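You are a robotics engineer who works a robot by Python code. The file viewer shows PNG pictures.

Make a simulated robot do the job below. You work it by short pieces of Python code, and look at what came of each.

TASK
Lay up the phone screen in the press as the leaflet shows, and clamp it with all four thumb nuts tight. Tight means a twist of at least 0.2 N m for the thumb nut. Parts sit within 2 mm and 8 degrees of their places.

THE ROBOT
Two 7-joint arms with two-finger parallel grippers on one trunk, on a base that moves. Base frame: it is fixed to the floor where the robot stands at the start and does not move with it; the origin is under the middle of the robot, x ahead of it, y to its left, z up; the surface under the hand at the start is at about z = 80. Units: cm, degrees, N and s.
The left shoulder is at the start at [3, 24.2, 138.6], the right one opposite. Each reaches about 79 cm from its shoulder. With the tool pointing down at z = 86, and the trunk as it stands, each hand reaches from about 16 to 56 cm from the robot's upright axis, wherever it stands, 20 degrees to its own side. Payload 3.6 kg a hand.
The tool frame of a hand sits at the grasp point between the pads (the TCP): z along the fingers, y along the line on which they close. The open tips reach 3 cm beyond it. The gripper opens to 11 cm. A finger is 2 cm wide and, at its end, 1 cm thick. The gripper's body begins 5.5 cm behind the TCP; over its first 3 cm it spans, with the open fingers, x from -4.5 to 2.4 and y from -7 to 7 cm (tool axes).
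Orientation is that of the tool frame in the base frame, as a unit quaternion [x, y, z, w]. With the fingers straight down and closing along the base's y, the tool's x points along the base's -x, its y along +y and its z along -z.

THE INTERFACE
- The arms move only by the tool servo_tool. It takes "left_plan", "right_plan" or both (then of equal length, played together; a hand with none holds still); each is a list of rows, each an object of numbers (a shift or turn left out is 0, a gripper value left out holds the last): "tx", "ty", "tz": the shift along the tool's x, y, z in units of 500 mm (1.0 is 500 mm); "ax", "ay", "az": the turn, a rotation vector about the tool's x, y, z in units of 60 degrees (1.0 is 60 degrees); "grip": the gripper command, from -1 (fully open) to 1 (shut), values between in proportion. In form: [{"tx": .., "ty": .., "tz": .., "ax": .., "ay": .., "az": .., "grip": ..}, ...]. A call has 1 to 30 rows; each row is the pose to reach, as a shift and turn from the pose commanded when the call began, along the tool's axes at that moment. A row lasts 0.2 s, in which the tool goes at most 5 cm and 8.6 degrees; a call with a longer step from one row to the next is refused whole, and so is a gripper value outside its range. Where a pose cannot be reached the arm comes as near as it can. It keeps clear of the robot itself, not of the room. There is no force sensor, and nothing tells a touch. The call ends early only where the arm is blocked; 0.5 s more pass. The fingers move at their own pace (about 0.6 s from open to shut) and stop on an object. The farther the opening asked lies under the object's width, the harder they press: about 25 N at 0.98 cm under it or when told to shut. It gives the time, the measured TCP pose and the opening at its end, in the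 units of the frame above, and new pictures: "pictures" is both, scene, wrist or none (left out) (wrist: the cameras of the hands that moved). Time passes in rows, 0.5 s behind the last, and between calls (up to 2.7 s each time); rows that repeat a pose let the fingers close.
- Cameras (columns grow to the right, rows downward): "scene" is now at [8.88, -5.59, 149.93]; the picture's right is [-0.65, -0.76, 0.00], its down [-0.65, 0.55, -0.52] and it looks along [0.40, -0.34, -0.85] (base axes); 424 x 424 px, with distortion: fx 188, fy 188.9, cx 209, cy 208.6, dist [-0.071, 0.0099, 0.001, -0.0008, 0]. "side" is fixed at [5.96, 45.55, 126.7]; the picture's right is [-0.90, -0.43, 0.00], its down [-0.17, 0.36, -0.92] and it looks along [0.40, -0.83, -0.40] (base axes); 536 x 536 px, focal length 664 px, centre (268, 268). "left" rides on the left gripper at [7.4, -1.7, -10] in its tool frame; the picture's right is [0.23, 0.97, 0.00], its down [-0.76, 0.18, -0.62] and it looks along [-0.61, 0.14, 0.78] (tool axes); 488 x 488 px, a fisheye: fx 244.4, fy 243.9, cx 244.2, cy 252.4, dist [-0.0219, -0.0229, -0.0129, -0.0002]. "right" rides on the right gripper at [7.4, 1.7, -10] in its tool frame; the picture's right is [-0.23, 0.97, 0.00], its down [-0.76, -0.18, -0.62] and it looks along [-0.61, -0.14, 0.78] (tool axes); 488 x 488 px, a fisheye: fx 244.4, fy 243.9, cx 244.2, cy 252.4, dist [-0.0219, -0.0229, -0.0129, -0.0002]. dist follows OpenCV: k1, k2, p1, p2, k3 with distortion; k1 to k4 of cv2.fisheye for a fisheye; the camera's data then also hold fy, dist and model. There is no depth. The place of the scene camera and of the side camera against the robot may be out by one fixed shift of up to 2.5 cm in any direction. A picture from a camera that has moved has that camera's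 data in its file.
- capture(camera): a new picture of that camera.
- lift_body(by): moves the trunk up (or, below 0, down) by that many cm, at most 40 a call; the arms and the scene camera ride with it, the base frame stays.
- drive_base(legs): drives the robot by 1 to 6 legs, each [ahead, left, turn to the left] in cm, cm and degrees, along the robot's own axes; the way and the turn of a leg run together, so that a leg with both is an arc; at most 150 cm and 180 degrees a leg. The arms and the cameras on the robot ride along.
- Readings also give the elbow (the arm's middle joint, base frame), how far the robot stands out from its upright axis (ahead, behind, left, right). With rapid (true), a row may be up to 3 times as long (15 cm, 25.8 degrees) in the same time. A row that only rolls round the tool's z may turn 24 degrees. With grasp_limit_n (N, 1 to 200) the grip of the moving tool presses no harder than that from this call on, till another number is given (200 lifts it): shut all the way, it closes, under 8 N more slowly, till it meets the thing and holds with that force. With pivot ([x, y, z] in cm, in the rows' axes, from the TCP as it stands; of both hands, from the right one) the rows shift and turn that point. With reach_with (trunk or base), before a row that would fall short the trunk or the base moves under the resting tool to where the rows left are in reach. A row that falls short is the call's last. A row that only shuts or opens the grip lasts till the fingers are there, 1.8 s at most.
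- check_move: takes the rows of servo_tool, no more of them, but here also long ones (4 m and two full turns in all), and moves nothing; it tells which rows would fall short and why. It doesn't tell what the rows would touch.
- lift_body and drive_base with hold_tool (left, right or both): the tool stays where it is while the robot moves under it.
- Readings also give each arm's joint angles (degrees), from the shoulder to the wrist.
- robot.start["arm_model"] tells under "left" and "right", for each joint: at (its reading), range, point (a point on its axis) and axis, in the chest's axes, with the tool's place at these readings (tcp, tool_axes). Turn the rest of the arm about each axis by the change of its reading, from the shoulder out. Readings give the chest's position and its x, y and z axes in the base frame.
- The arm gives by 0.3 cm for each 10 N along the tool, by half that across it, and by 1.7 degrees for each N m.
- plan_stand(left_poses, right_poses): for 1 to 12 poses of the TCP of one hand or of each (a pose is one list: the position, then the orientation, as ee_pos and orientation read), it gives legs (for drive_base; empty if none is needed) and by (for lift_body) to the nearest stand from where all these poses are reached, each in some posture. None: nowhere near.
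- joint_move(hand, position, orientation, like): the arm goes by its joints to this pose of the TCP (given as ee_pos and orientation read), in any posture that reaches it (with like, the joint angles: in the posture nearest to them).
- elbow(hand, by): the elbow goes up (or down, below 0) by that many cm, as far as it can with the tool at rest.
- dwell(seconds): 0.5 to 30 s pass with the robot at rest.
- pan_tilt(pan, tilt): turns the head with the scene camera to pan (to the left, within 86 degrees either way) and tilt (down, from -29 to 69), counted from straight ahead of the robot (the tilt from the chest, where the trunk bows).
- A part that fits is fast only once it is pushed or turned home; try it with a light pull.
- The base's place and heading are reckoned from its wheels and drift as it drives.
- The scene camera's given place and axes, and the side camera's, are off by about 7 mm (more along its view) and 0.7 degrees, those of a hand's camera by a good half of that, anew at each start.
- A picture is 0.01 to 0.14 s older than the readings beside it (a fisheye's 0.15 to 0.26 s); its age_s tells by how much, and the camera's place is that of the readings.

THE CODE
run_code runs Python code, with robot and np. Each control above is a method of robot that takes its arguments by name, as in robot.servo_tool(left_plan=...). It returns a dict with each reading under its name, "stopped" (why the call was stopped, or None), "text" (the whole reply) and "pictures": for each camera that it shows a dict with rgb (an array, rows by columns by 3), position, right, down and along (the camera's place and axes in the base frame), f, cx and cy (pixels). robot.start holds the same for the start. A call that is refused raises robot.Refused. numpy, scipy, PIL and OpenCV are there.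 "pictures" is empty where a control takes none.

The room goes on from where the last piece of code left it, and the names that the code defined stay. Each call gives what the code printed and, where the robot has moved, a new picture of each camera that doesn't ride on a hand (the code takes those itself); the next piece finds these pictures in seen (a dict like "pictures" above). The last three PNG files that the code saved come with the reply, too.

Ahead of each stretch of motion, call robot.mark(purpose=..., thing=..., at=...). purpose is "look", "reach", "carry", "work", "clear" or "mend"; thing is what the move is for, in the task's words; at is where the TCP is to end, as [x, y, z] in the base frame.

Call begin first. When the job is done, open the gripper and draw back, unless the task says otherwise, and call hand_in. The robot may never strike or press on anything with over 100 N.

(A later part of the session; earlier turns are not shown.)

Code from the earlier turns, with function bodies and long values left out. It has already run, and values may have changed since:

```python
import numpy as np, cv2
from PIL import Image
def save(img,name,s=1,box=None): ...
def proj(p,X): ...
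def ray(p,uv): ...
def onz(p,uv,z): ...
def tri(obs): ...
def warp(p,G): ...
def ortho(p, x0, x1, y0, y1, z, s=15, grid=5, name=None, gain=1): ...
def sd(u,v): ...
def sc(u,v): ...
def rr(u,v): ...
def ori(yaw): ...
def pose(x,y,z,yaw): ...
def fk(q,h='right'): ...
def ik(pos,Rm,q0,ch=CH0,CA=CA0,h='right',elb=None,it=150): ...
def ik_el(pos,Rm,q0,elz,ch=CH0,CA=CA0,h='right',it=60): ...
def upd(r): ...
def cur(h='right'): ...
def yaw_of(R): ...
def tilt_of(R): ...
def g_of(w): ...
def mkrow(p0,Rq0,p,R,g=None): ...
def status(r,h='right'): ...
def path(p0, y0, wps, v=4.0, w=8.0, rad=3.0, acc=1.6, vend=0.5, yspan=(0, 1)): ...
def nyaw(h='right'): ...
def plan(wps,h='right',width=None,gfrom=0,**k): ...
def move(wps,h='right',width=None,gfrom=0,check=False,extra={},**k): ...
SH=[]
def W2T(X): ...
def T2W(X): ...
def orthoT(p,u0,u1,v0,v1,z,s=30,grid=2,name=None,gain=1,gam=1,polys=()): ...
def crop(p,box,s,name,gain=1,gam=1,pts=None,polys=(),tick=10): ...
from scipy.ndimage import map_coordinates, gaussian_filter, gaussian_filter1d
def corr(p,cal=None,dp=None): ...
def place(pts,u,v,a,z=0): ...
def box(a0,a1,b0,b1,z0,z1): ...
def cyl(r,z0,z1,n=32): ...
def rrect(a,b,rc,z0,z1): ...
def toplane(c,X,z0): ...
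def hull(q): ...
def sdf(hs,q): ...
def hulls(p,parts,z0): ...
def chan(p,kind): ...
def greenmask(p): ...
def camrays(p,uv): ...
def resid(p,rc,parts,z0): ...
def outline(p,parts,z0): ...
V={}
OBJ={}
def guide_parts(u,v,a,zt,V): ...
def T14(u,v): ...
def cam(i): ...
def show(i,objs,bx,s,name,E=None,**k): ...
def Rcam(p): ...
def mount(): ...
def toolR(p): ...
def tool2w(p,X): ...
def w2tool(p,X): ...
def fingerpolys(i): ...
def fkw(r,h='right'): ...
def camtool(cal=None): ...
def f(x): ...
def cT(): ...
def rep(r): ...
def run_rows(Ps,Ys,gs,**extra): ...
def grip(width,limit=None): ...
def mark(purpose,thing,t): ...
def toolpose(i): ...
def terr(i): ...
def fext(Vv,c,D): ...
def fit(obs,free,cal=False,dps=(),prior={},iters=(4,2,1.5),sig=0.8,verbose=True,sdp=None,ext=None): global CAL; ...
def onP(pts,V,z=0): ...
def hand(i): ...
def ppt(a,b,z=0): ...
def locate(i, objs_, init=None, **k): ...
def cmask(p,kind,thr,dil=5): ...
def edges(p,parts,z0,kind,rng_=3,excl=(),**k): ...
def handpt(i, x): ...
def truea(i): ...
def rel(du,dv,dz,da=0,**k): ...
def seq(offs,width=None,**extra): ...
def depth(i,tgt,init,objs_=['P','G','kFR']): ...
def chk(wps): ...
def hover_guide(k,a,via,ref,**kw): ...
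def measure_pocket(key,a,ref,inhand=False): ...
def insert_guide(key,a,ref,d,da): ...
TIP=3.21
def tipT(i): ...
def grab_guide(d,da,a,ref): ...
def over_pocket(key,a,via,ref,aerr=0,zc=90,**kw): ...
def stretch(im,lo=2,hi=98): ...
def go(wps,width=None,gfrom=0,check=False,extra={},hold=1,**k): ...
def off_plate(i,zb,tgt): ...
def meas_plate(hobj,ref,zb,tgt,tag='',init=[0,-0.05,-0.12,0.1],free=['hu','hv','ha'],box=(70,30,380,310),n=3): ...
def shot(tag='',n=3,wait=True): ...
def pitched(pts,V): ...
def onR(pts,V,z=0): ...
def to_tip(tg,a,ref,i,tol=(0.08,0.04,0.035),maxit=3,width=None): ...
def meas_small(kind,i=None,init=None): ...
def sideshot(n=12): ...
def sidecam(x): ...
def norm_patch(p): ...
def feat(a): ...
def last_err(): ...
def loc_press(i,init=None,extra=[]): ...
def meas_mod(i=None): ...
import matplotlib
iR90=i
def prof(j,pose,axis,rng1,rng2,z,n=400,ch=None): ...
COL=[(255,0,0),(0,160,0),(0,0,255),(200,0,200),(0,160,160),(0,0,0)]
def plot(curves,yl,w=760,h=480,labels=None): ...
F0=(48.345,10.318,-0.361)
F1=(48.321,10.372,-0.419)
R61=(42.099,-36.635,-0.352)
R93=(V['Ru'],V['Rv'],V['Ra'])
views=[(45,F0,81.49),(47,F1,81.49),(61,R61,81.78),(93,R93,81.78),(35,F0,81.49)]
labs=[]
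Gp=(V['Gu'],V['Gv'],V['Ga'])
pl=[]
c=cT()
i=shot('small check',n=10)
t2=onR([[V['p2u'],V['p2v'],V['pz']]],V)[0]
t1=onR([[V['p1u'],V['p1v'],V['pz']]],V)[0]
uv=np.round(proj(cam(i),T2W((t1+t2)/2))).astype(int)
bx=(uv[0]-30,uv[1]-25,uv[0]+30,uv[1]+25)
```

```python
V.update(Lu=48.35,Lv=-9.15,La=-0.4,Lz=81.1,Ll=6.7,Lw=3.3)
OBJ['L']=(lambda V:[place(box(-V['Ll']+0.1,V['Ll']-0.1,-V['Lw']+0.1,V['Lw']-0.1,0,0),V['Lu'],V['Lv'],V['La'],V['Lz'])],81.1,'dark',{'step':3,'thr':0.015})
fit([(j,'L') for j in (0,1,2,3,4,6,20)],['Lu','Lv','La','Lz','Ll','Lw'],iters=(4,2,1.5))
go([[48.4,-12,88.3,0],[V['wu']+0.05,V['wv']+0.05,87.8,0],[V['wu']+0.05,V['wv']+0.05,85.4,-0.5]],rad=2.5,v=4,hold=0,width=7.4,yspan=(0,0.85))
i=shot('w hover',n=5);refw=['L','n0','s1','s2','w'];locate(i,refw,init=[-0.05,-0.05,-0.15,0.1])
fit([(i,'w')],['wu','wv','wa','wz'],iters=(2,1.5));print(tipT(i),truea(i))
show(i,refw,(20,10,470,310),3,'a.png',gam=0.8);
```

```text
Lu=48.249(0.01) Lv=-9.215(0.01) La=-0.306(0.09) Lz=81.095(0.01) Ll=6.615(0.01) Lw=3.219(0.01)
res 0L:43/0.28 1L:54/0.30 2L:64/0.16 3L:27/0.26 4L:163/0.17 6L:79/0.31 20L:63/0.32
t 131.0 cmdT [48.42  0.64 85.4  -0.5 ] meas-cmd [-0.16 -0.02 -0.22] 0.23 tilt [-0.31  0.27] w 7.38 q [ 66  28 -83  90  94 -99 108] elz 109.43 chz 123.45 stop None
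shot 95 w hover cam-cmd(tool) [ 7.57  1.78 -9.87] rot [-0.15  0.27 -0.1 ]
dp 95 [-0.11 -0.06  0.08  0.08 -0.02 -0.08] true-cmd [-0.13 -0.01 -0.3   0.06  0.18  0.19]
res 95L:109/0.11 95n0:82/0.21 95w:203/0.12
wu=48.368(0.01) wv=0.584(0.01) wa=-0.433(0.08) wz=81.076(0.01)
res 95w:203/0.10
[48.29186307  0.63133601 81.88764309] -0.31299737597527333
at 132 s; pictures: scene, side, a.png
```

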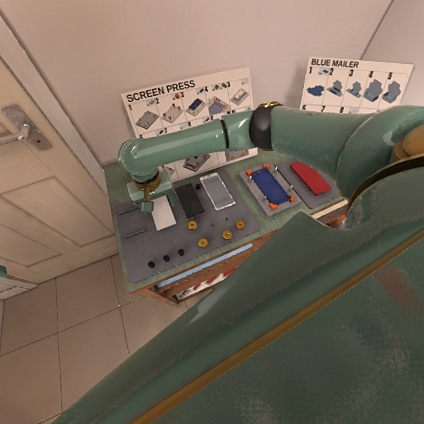

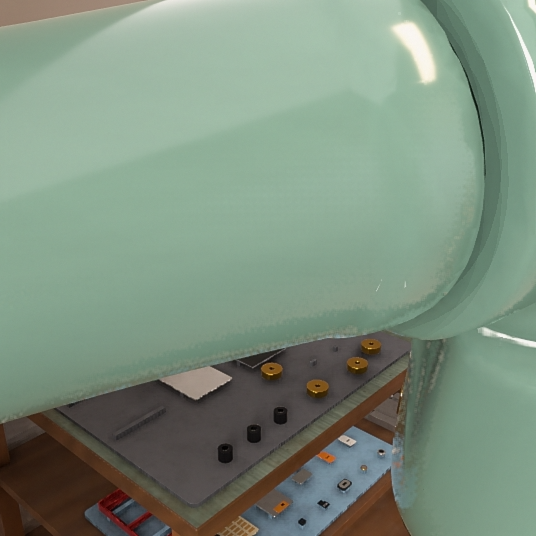

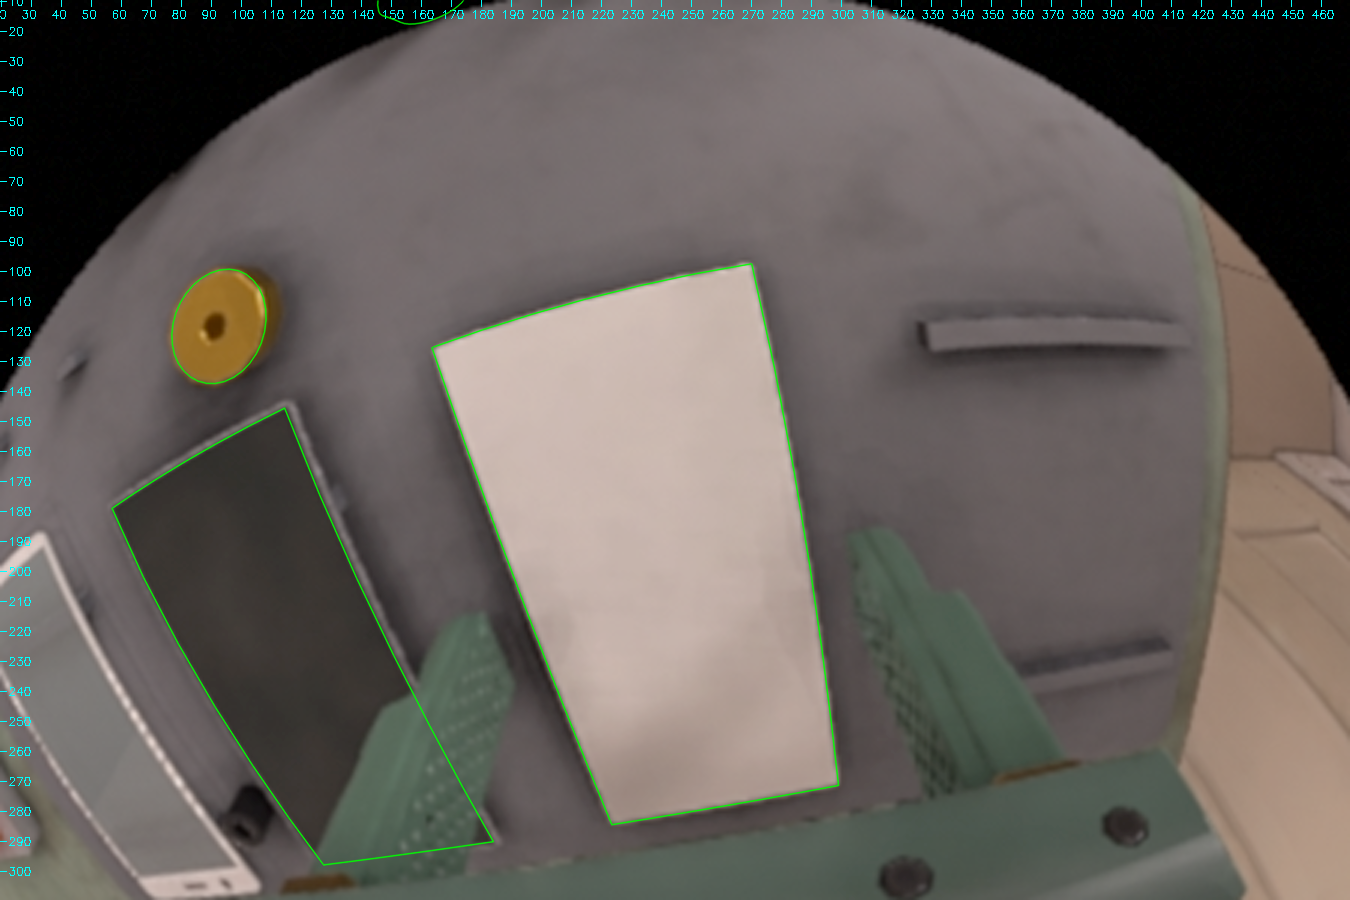

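```python
def down_to(tg,a,ref,i,ztol=0.06):
    d=np.array(tg)-tipT(i);e=terr(i)
    rel(d[0],d[1],d[2]+0.03,a-truea(i),hold=0)
    i=shot('down');locate(i,ref,init=last_err(),verbose=2);d=np.array(tg)-tipT(i);print('to go',np.round(d,2),round(a-truea(i),2))
    if abs(d[2])>ztol:
        rel(0,0,d[2]+0.03*np.sign(d[2]),0,hold=0)
        i=shot('down');locate(i,ref,init=last_err(),verbose=2);d=np.array(tg)-tipT(i);print('to go',np.round(d,2),round(a-truea(i),2))
    return i
i=down_to([V['wu']+0.45,V['wv'],80.78],V['wa'],refw,i)
r=grip(0,7)
i=shot('w gripped',n=5);locate(i,['L','n0'],init=last_err());print(tipT(i))
V.update(hu=-0.45,hv=0.,ha=0.,hz=V['wz']-(tipT(i)[2]+TIP),hp=0.,hr=0.);print('hz0',V['hz'])
def tilted(pts,V):
    pts=np.array(pts,float);pts[:,2]+=pts[:,0]*np.tan(np.radians(V['hp']))+pts[:,1]*np.tan(np.radians(V['hr']));return pts
OBJ['hw']=(lambda V:[place(tilted(box(-V['wl']/2,V['wl']/2,-V['ww']/2,V['ww']/2,-0.1,0),V),V['hu'],V['hv'],V['ha'],V['hz'])],-2.9,'bright',{'step':2})
h=hand(i);fit([(h,'hw')],['hu','hv','ha','hz','hp'],iters=(3,1.5));show(h,['hw'],(100,50,360,310),4,'a.png',gam=0.8);
```

```text
t 132.4 cmdT [48.94  0.59 84.32 -0.62] meas-cmd [ 0.12 -0.12 -0.21] -0.11 tilt [-0.32  0.16] w 7.38 q [ 66  27 -83  87  93 -98 106] elz 108.93 chz 123.45 stop None
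shot 96 down cam-cmd(tool) [ 7.48  1.72 -9.93] rot [-0.22  0.27  0.13]
dp 96 [-0.18 -0.03 -0.02  0.08  0.01 -0.09] true-cmd [-0.05 -0.05 -0.26  0.06  0.19 -0.15]
to go [-0.07  0.04 -0.07] 0.34
t 133.4 cmdT [48.94  0.59 84.22 -0.62] meas-cmd [-0.06  0.03 -0.13] -0.11 tilt [-0.32  0.16] w 7.38 q [ 66  27 -83  87  93 -98 106] elz 108.92 chz 123.45 stop None
shot 97 down cam-cmd(tool) [  7.27   1.83 -10.  ] rot [-0.05  0.26  0.19]
dp 97 [-0.06 -0.06  0.05 -0.11  0.06 -0.14] true-cmd [-0.04  0.01 -0.22  0.01  0.19 -0.14]
to go [-0.09 -0.02 -0.01] 0.33
t 135.2 cmdT [48.94  0.59 84.22 -0.62] meas-cmd [-0.02  0.09 -0.17] -0.22 tilt [-0.05 -0.34] w 6.17 q [ 66  27 -83  87  93 -98 107] elz 108.92 chz 123.45 stop None
shot 98 w gripped cam-cmd(tool) [ 7.44  1.86 -9.87] rot [0.14 0.05 0.25]
dp 98 [ 0.06 -0.03 -0.3  -0.03 -0.06 -0.09] true-cmd [-0.06 -0.1  -0.27 -0.08  0.03 -0.55]
res 98L:116/0.17 98n0:87/0.18
[48.88595265  0.49123559 80.73375952]
hz0 -2.8673327897808747
hu=-0.522(0.01) hv=0.019(0.00) ha=0.310(0.06) hz=-2.890(0.01) hp=0.287(0.13)
res 99hw:300/0.09
at 136 s; pictures: scene, side, a.png
```

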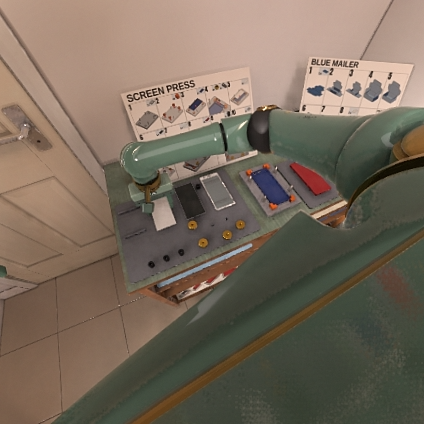

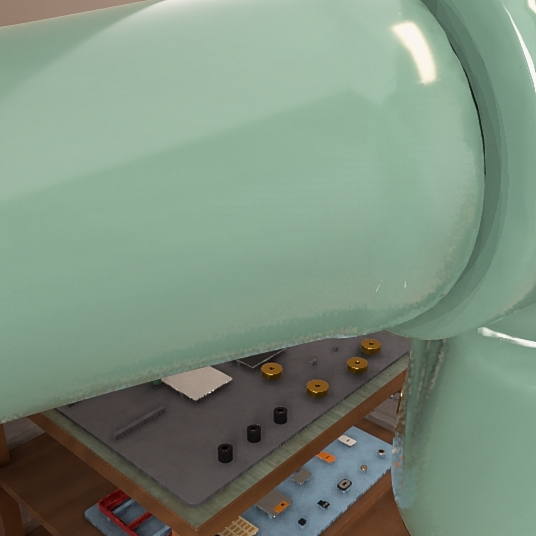

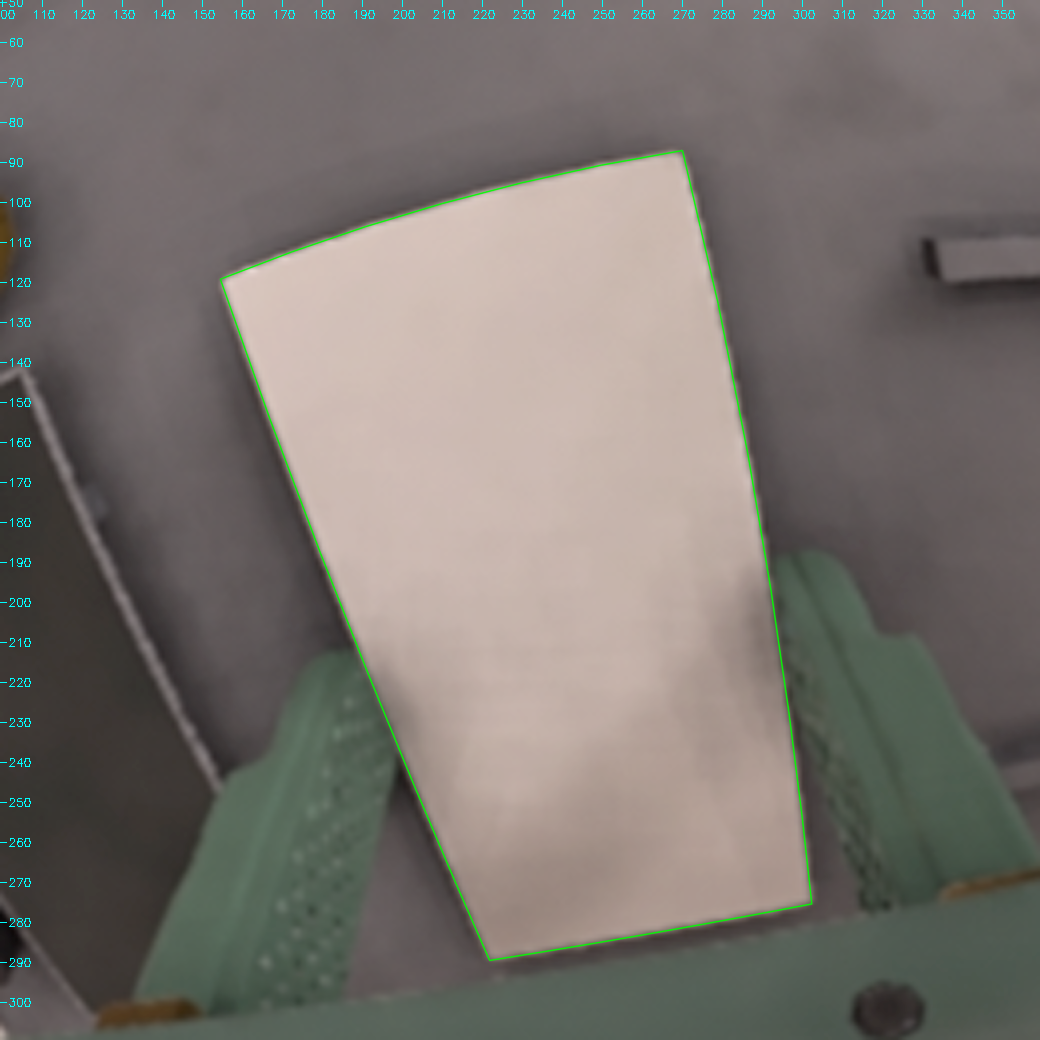

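```python
OCC={}
_edges2=edges
def edges(p,parts,z0,kind,rng_=3,**k):
    o=_edges2(p,parts,z0,kind,rng_,**k);m=OCC.get(id(p['rgb']))
    if m is not None and 'cmd' in p and len(o): o=o[~m[np.round(o[:,1]).astype(int),np.round(o[:,0]).astype(int)]]
    return o
def set_occ(i,hobj,dil=5,grow=None):
    h=hand(i);m=np.zeros((488,488),np.uint8)
    for pl in outline(cam(h),OBJ[hobj][0](V if grow is None else V|grow),OBJ[hobj][1]): cv2.fillPoly(m,[np.round(pl).astype(np.int32)],1)
    OCC[id(SH[i]['rgb'])]=cv2.dilate(m,np.ones((dil,dil),np.uint8))>0
def meas_sheet(hobj,off,free=['hu','hv','ha','hz','hp'],i=None,init=None,grow=None,extra=['cNL','cNR']):
    e=last_err() if init is None else init
    if i is None:i=shot(hobj,n=5)
    h=hand(i);fit([(h,hobj)],free,iters=(2,1.5));set_occ(i,hobj,grow=grow)
    loc_press(i,e)
    b=handpt(i,[V['hu'],V['hv'],V['hz']]);t=onR([[off,0,0]],V)[0];d=t-b;da=V['Ra']-truea(i)-V['ha']
    print('d',np.round(d[:2],3),'da',round(da,2),'tip',np.round(tipT(i),2),'top z',round(b[2],2))
    crop(SH[i],(90,30,360,310),4,'a.png',gam=0.75,polys=outline(cam(i),OBJ['R'][0](V),81.8));return i,d,da
t=onR([[-0.4,0,0]],V)[0];mark('carry','white backlight sheet',[t[0]+0.52,t[1],85.2]);c=cT()
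go([[c[0],c[1],89.0,0],[t[0]+0.52,t[1]+0.1,89.0,0],[t[0]+0.52,t[1]+0.1,85.75,-0.8]],rad=2.5,v=3.5,hold=0)
i,d,da=meas_sheet('hw',-0.4,init=[0,-0.1,-0.15,0.1])
```

```text
t 138.9 cmdT [ 42.22 -36.49  85.75  -0.8 ] meas-cmd [ 0.12 -0.03 -0.07] 0.07 tilt [-0.21  0.15] w 6.18 q [ 50  89 -81 112  92 -67  63] elz 121.28 chz 123.44 stop None
shot 100 hw cam-cmd(tool) [ 7.37  1.72 -9.99] rot [-0.25  0.16 -0.08]
hu=-0.533(0.01) hv=0.026(0.00) ha=0.344(0.06) hz=-2.860(0.01) hp=0.224(0.13)
res 101hw:291/0.10
Ru=42.105(0.01) Rv=-36.600(0.01) Ra=-0.088(0.14)
dp 100 [-0.03 -0.06 -0.02 -0.03 -0.03 -0.07] true-cmd [-0.   -0.08 -0.15  0.24  0.09  0.06]
res 100P:148/0.13 100R:159/0.32
d [ 0.022 -0.061] da 0.31 tip [ 42.22 -36.57  82.39] top z 82.74
at 139 s; pictures: scene, side, a.png
```

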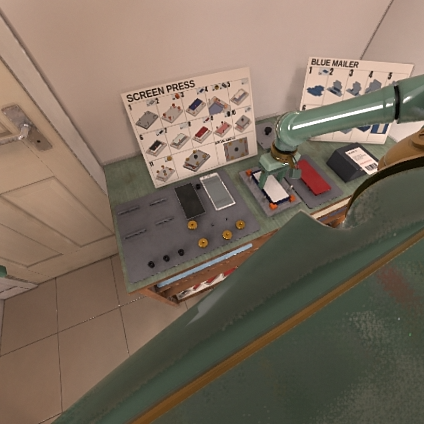

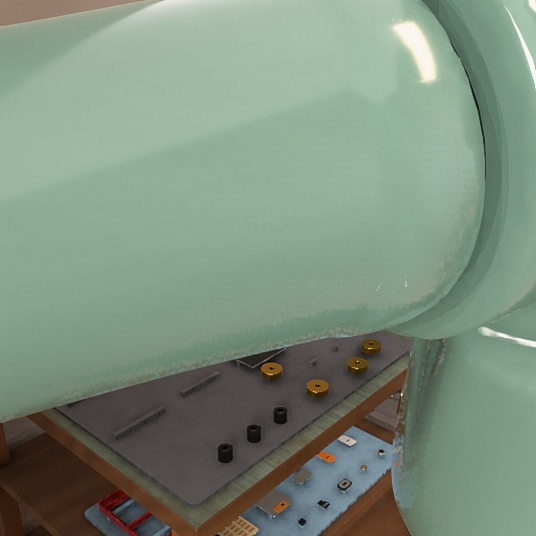

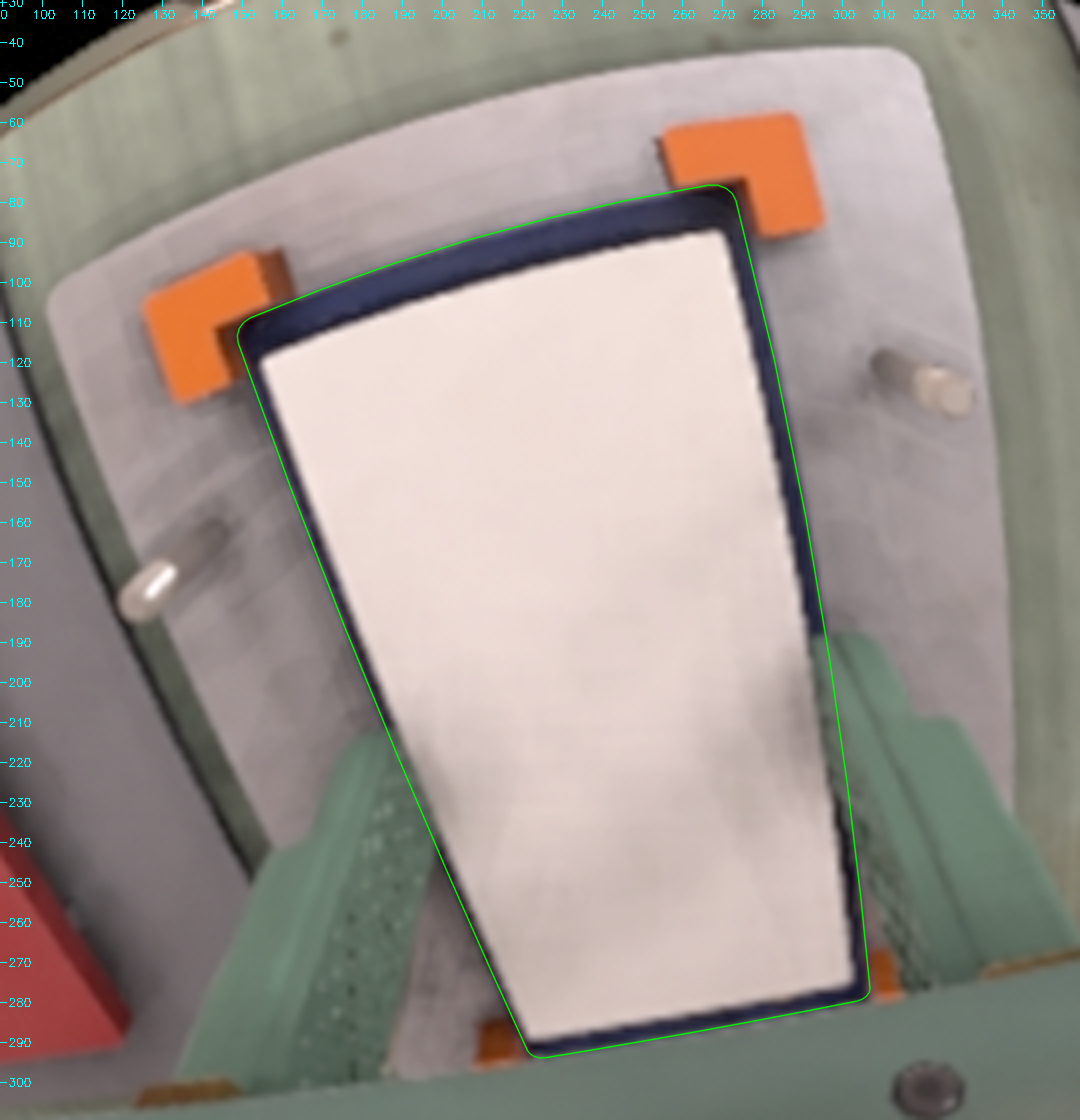

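```python
V.update(Ru=42.10,Rv=-36.595,Ra=-0.27)
def meas_sheet(hobj,off,free=['hu','hv','ha','hz','hp'],i=None,init=None,grow=None,refit=False):
    e=last_err() if init is None else init
    if i is None:i=shot(hobj,n=5)
    h=hand(i);fit([(h,hobj)],free,iters=(2,1.5));set_occ(i,hobj,grow=grow)
    locate(i,['P'],init=e);keep={k:V[k] for k in ('Ru','Rv','Ra')}
    fit([(i,'R')],['Ru','Rv','Ra'],iters=(2,1.5))
    if not refit:V.update(keep)
    b=handpt(i,[V['hu'],V['hv'],V['hz']]);t=onR([[off,0,0]],V)[0];d=t-b;da=V['Ra']-truea(i)-V['ha']
    print('d',np.round(d[:2],3),'da',round(da,2),'tip',np.round(tipT(i),2),'top z',round(b[2],2))
    crop(SH[i],(90,30,360,310),4,'a.png',gam=0.75,polys=outline(cam(i),OBJ['R'][0](V),81.8));return i,d,da
rel(0.02,-0.056,81.94-tipT(i)[2],0.15,hold=0)
i,d,da=meas_sheet('hw',-0.4)
```

```text
t 140.1 cmdT [ 42.24 -36.54  85.3   -0.65] meas-cmd [ 0.01  0.01 -0.  ] -0.08 tilt [-0.21  0.15] w 6.18 q [ 50  88 -81 112  92 -66  62] elz 121.11 chz 123.45 stop None
shot 102 hw cam-cmd(tool) [  7.46   1.78 -10.  ] rot [-0.24  0.12  0.05]
hu=-0.532(0.01) hv=0.024(0.00) ha=0.321(0.06) hz=-2.865(0.01) hp=0.183(0.12)
res 103hw:294/0.10
dp 102 [-0.03  0.05 -0.06  0.01 -0.08 -0.09] true-cmd [-0.05 -0.08 -0.16  0.19  0.15 -0.11]
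res 102P:148/0.11
Ru=42.103(0.01) Rv=-36.618(0.01) Ra=-0.593(0.10)
res 102R:172/0.39
d [ 0.045 -0.004] da 0.17 tip [ 42.19 -36.62  81.93] top z 82.28
at 141 s; pictures: scene, side, a.png
```

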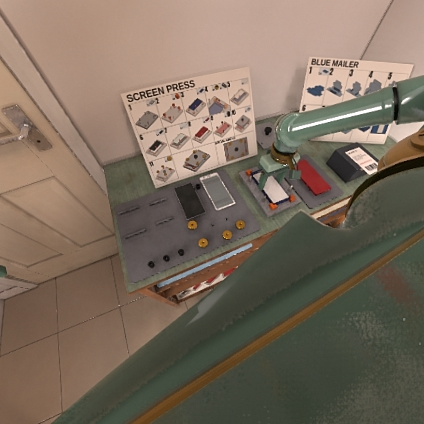

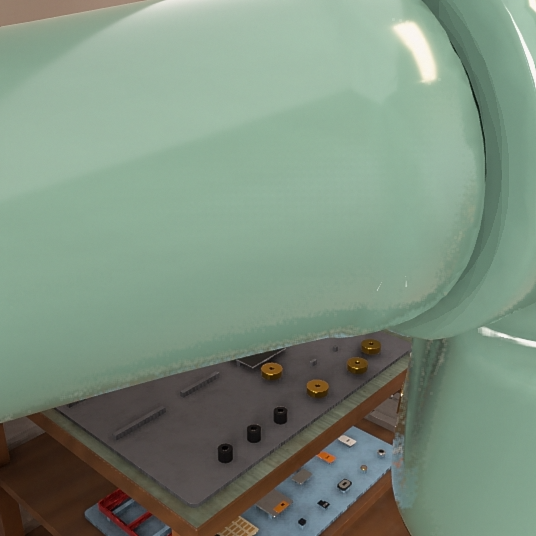

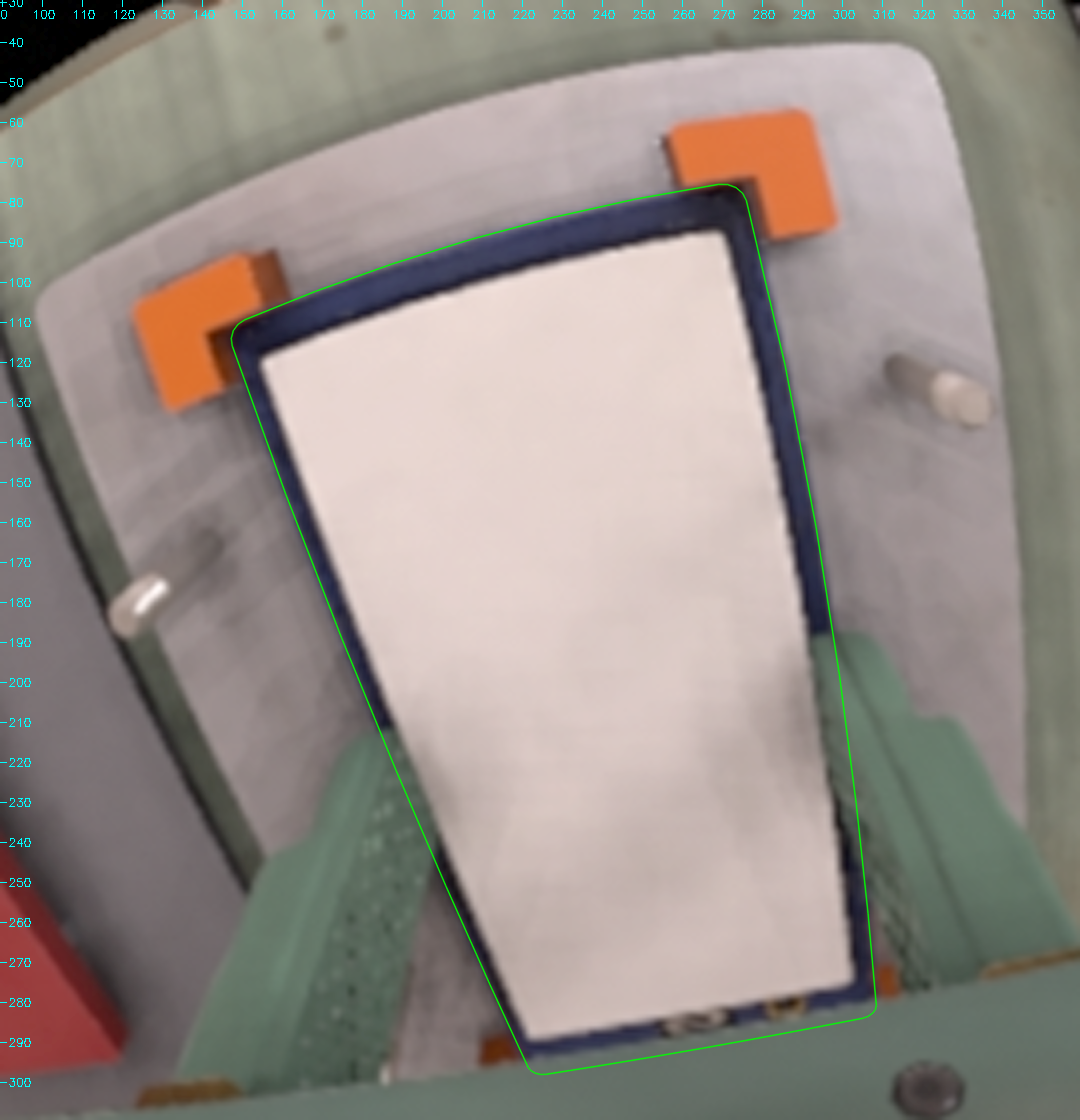

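```python
seq([[0.045,-0.005,0.0]])
i,d,da=meas_sheet('hw',-0.4)
if np.abs(d[:2]).max()<0.05:
    mark('clear','white backlight sheet',[42.2,-36.6,87]);grip(7.2)
    i=shot('w released',n=6);locate(i,['P'],init=last_err())
    fit([(i,'R')],['Ru','Rv','Ra'],iters=(2,1.5))
    V.update(qu=-0.4,qv=0.,qa=0.,qz=-0.28,qp=0.,qr=0.)
    def qt(pts,V):
        pts=np.array(pts,float);pts[:,2]+=pts[:,0]*np.tan(np.radians(V['qp']))+pts[:,1]*np.tan(np.radians(V['qr']));return onR(place(pts,V['qu'],V['qv'],V['qa'],V['qz']),V)
    OBJ['qw']=(lambda V:[qt(box(-V['wl']/2,V['wl']/2,-V['ww']/2,V['ww']/2,0,0),V)],81.5,'bright',{'step':2})
    fit([(i,'qw')],['qu','qv','qa','qz','qp','qr'],iters=(5,3,1.5))
    show(i,['R'],(90,30,360,310),4,'a.png',gam=0.75)
```

```text
t 140.9 cmdT [ 42.28 -36.55  85.3   -0.65] meas-cmd [ 0.11 -0.08 -0.18] -0.08 tilt [-0.21  0.15] w 6.18 q [ 50  88 -81 111  92 -66  62] elz 120.76 chz 123.45 stop None
shot 104 hw cam-cmd(tool) [ 7.37  1.65 -9.93] rot [-0.14  0.18  0.06]
hu=-0.533(0.01) hv=0.025(0.00) ha=0.323(0.06) hz=-2.865(0.01) hp=0.190(0.13)
res 105hw:291/0.11
dp 104 [-0.01  0.01 -0.03  0.05  0.05 -0.06] true-cmd [ 0.03 -0.1  -0.21  0.13  0.19 -0.08]
res 104P:150/0.08
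Ru=42.107(0.01) Rv=-36.612(0.01) Ra=-0.566(0.10)
res 104R:173/0.43
d [-0.08   0.021] da 0.14 tip [ 42.31 -36.65  81.89] top z 82.23
at 141 s; pictures: scene, side, a.png
```

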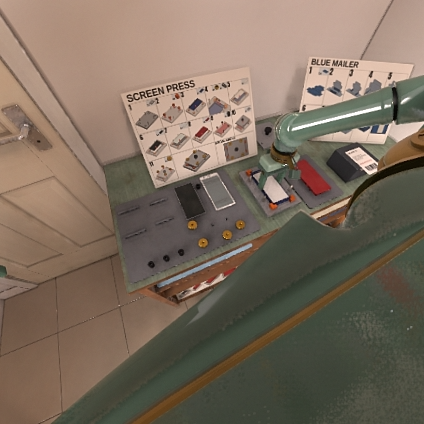

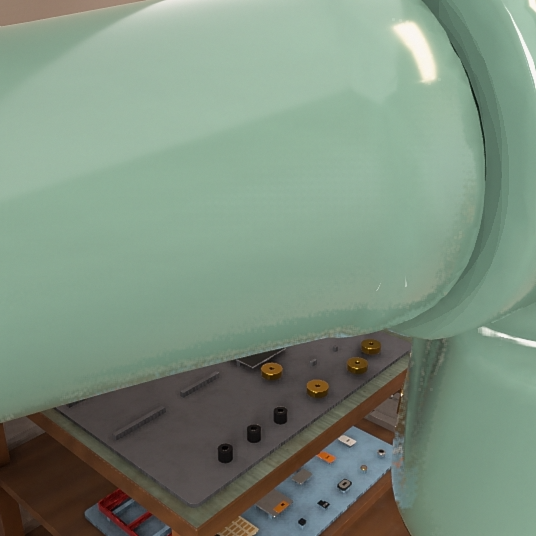

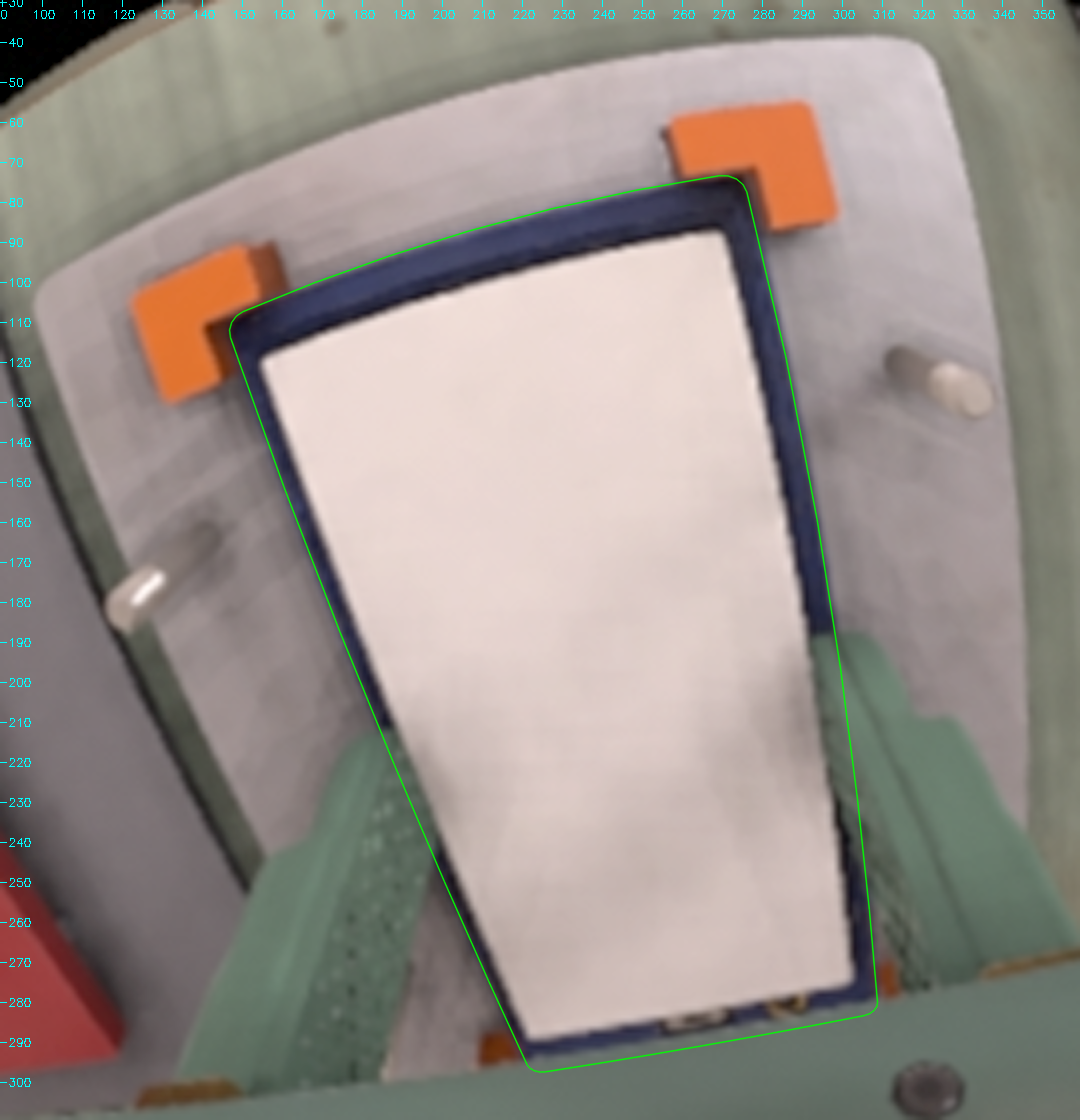

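```python
V.update(qu=-0.4,qv=0.,qa=0.,qz=-0.28,qp=0.,qr=0.)
def qt(pts,V):
    pts=np.array(pts,float);pts[:,2]+=pts[:,0]*np.tan(np.radians(V['qp']))+pts[:,1]*np.tan(np.radians(V['qr']));return onR(place(pts,V['qu'],V['qv'],V['qa'],V['qz']),V)
OBJ['qw']=(lambda V:[qt(box(-V['wl']/2,V['wl']/2,-V['ww']/2,V['ww']/2,0,0),V)],81.5,'bright',{'step':2})
def check_laid(ob,tag=''):
    e=last_err();i=shot(tag,n=6);locate(i,['P'],init=e)
    fit([(i,'R')],['Ru','Rv','Ra'],iters=(2,1.5))
    fit([(i,ob)],['qu','qv','qa','qz','qp','qr'],iters=(5,3,1.5))
    show(i,['R'],(90,30,360,310),4,'a.png',gam=0.75);return i
seq([[-0.04,0.0,0.03]])
i,d,da=meas_sheet('hw',-0.4)
if np.abs(d[:2]).max()<0.047:
    mark('clear','white backlight sheet',[42.2,-36.6,87]);grip(7.2);i=check_laid('qw')
```

```text
t 142.0 cmdT [ 42.24 -36.55  85.33  -0.65] meas-cmd [-0.03 -0.03 -0.09] -0.08 tilt [-0.21  0.15] w 6.18 q [ 50  88 -81 112  92 -66  62] elz 120.73 chz 123.45 stop None
shot 106 hw cam-cmd(tool) [ 7.41  1.62 -9.95] rot [-0.13  0.18 -0.  ]
hu=-0.532(0.01) hv=0.025(0.00) ha=0.331(0.06) hz=-2.865(0.01) hp=0.170(0.12)
res 107hw:296/0.11
dp 106 [-0.02  0.03 -0.1   0.02  0.03 -0.06] true-cmd [-0.03 -0.15 -0.19  0.1   0.2  -0.1 ]
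res 106P:149/0.09
Ru=42.103(0.01) Rv=-36.638(0.01) Ra=-0.807(0.10)
res 106R:167/0.45
d [0.017 0.073] da 0.15 tip [ 42.21 -36.7   81.93] top z 82.28
at 143 s; pictures: scene, side, a.png
```

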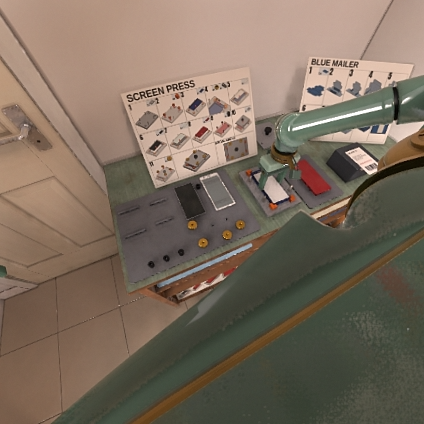

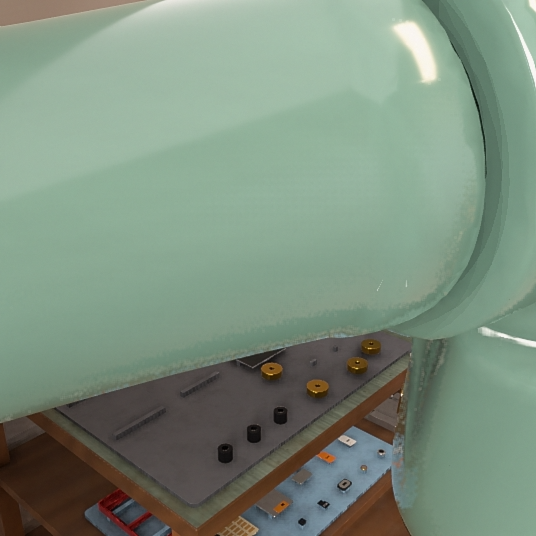

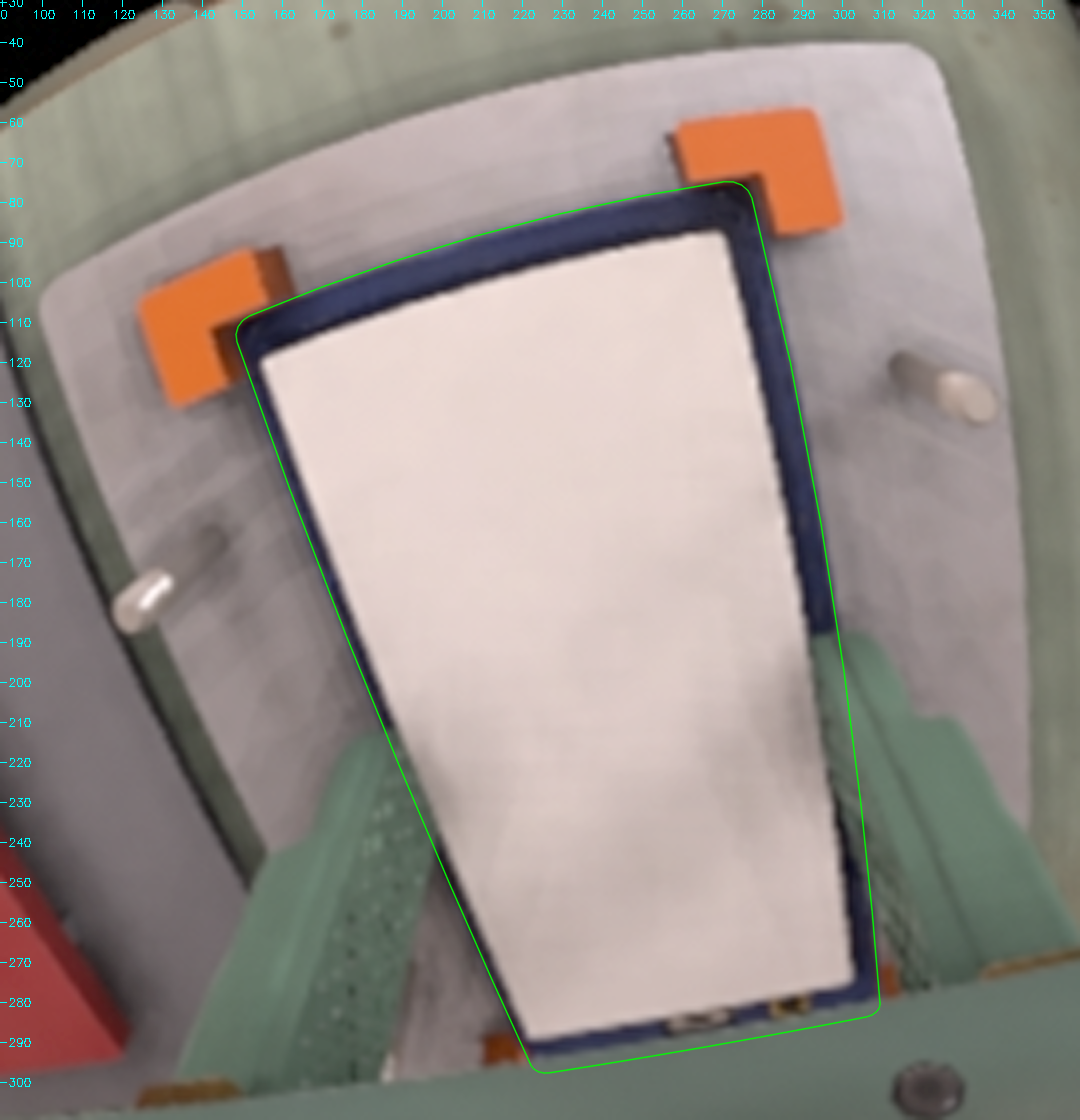

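```python
seq([[0.0,0.05,0.0]])
i,d,da=meas_sheet('hw',-0.4)
if np.abs(d[:2]).max()<0.05:
    mark('clear','white backlight sheet',[42.2,-36.6,87]);grip(7.2);i=check_laid('qw')
```

```text
t 143.1 cmdT [ 42.24 -36.5   85.33  -0.65] meas-cmd [ 0.01 -0.07 -0.05] -0.08 tilt [-0.21  0.15] w 6.18 q [ 50  88 -81 112  92 -66  62] elz 120.99 chz 123.45 stop None
shot 108 hw cam-cmd(tool) [  7.36   1.57 -10.  ] rot [-0.13  0.17 -0.01]
hu=-0.533(0.01) hv=0.025(0.00) ha=0.327(0.06) hz=-2.863(0.01) hp=0.185(0.12)
res 109hw:291/0.09
dp 108 [-0.01 -0.   -0.1   0.01  0.03 -0.05] true-cmd [ 0.01 -0.2  -0.13  0.13  0.17 -0.09]
res 108P:150/0.08
Ru=42.106(0.01) Rv=-36.641(0.01) Ra=-0.870(0.11)
res 108R:157/0.50
d [-0.019  0.071] da 0.14 tip [ 42.25 -36.7   81.99] top z 82.34
at 144 s; pictures: scene, side, a.png
```

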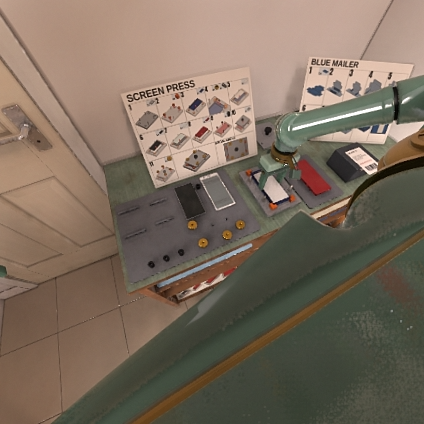

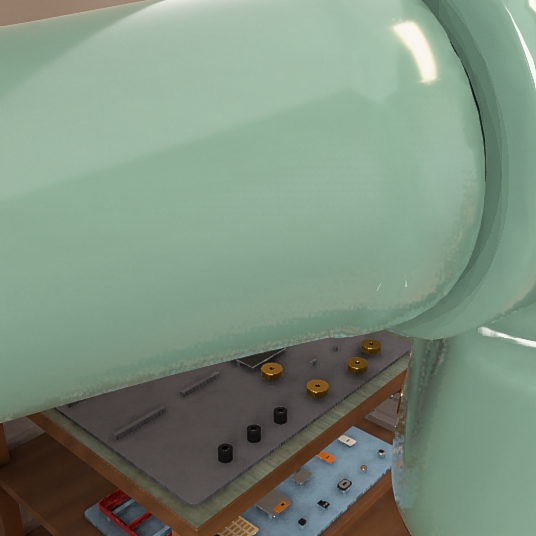

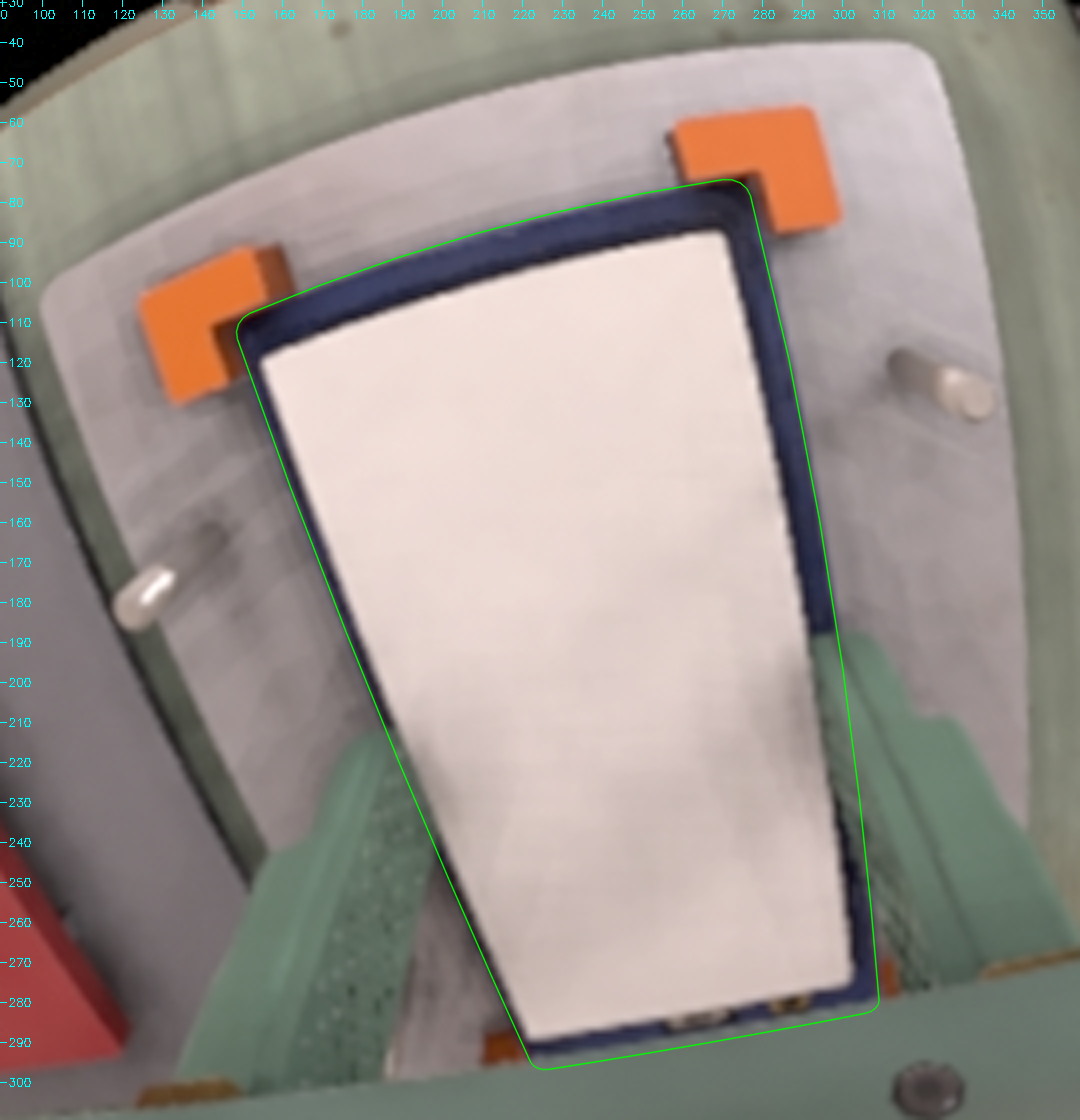

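```python
seq([[-0.005,0.03,-0.04]])
i,d,da=meas_sheet('hw',-0.4)
if np.abs(d[:2]).max()<0.055:
    mark('clear','white backlight sheet',[42.2,-36.6,87]);grip(7.2);i=check_laid('qw')
```

```text
t 144.0 cmdT [ 42.24 -36.47  85.29  -0.65] meas-cmd [ 0.07 -0.02  0.04] -0.08 tilt [-0.21  0.15] w 6.18 q [ 50  88 -81 112  91 -66  63] elz 120.9 chz 123.45 stop None
shot 110 hw cam-cmd(tool) [  7.37   1.68 -10.04] rot [-0.1   0.13  0.12]
hu=-0.532(0.01) hv=0.023(0.00) ha=0.312(0.06) hz=-2.866(0.01) hp=0.196(0.12)
res 111hw:296/0.11
dp 110 [-0.01  0.03  0.03 -0.    0.05 -0.11] true-cmd [-0.01 -0.09 -0.14  0.09  0.16 -0.08]
res 110P:149/0.09
Ru=42.106(0.01) Rv=-36.601(0.01) Ra=-0.460(0.09)
res 110R:172/0.36
d [ 0.004 -0.061] da 0.15 tip [ 42.23 -36.56  81.94] top z 82.29
at 145 s; pictures: scene, side, a.png
```

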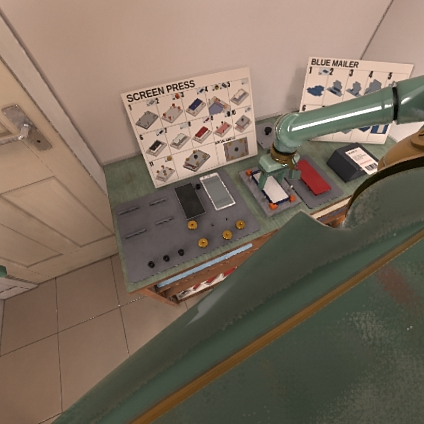

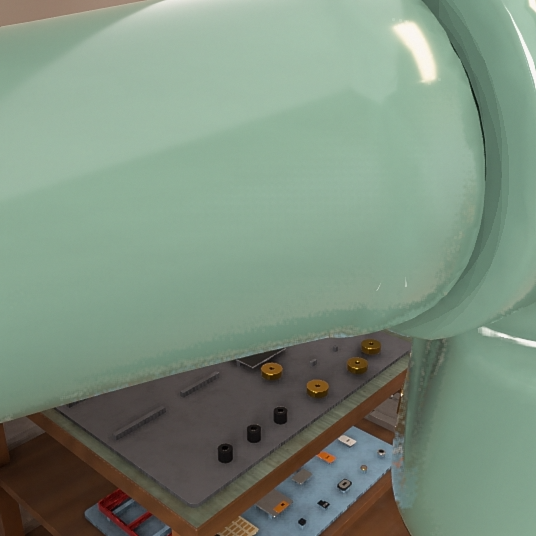

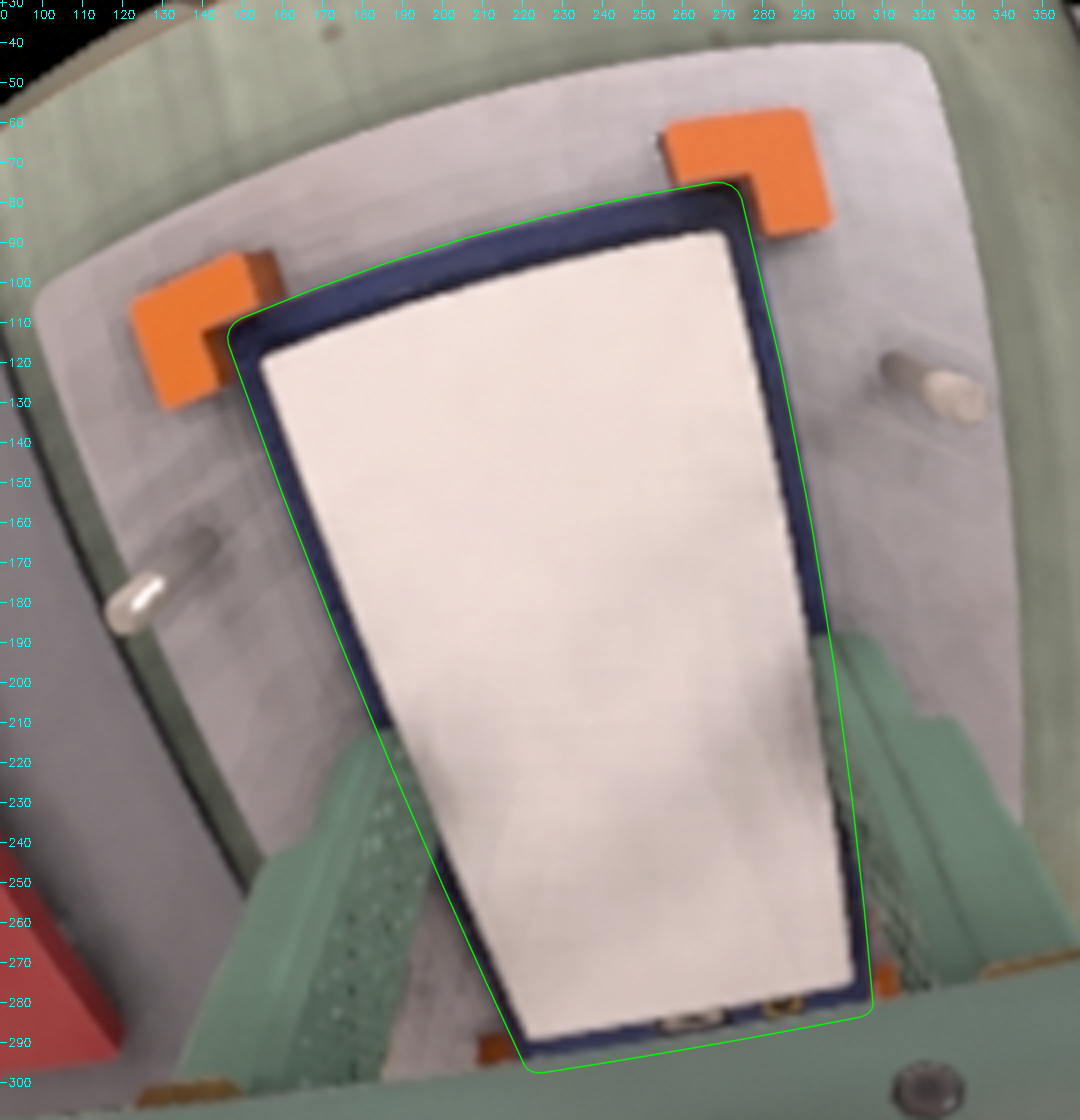

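```python
mark('carry','white backlight sheet',[42.24,-36.51,85.29])
rel(0,-0.04,0,0,hold=0)
i,d,da=meas_sheet('hw',-0.40)
save(SH[i],'b.png',2)
```

```text
t 144.8 cmdT [ 42.24 -36.51  85.29  -0.65] meas-cmd [0.07 0.02 0.03] -0.08 tilt [-0.21  0.15] w 6.18 q [ 50  88 -81 112  91 -66  63] elz 120.9 chz 123.45 stop None
shot 112 hw cam-cmd(tool) [  7.37   1.71 -10.05] rot [-0.1   0.12  0.11]
hu=-0.532(0.01) hv=0.023(0.00) ha=0.311(0.06) hz=-2.867(0.01) hp=0.201(0.12)
res 113hw:296/0.11
dp 112 [ 0.    0.02  0.04  0.    0.07 -0.11] true-cmd [-0.   -0.05 -0.14  0.1   0.15 -0.08]
res 112P:148/0.10
Ru=42.106(0.01) Rv=-36.602(0.01) Ra=-0.553(0.10)
res 112R:172/0.34
d [-0.003 -0.065] da 0.15 tip [ 42.23 -36.56  81.95] top z 82.29
at 145 s; pictures: scene, side, a.png, b.png
```

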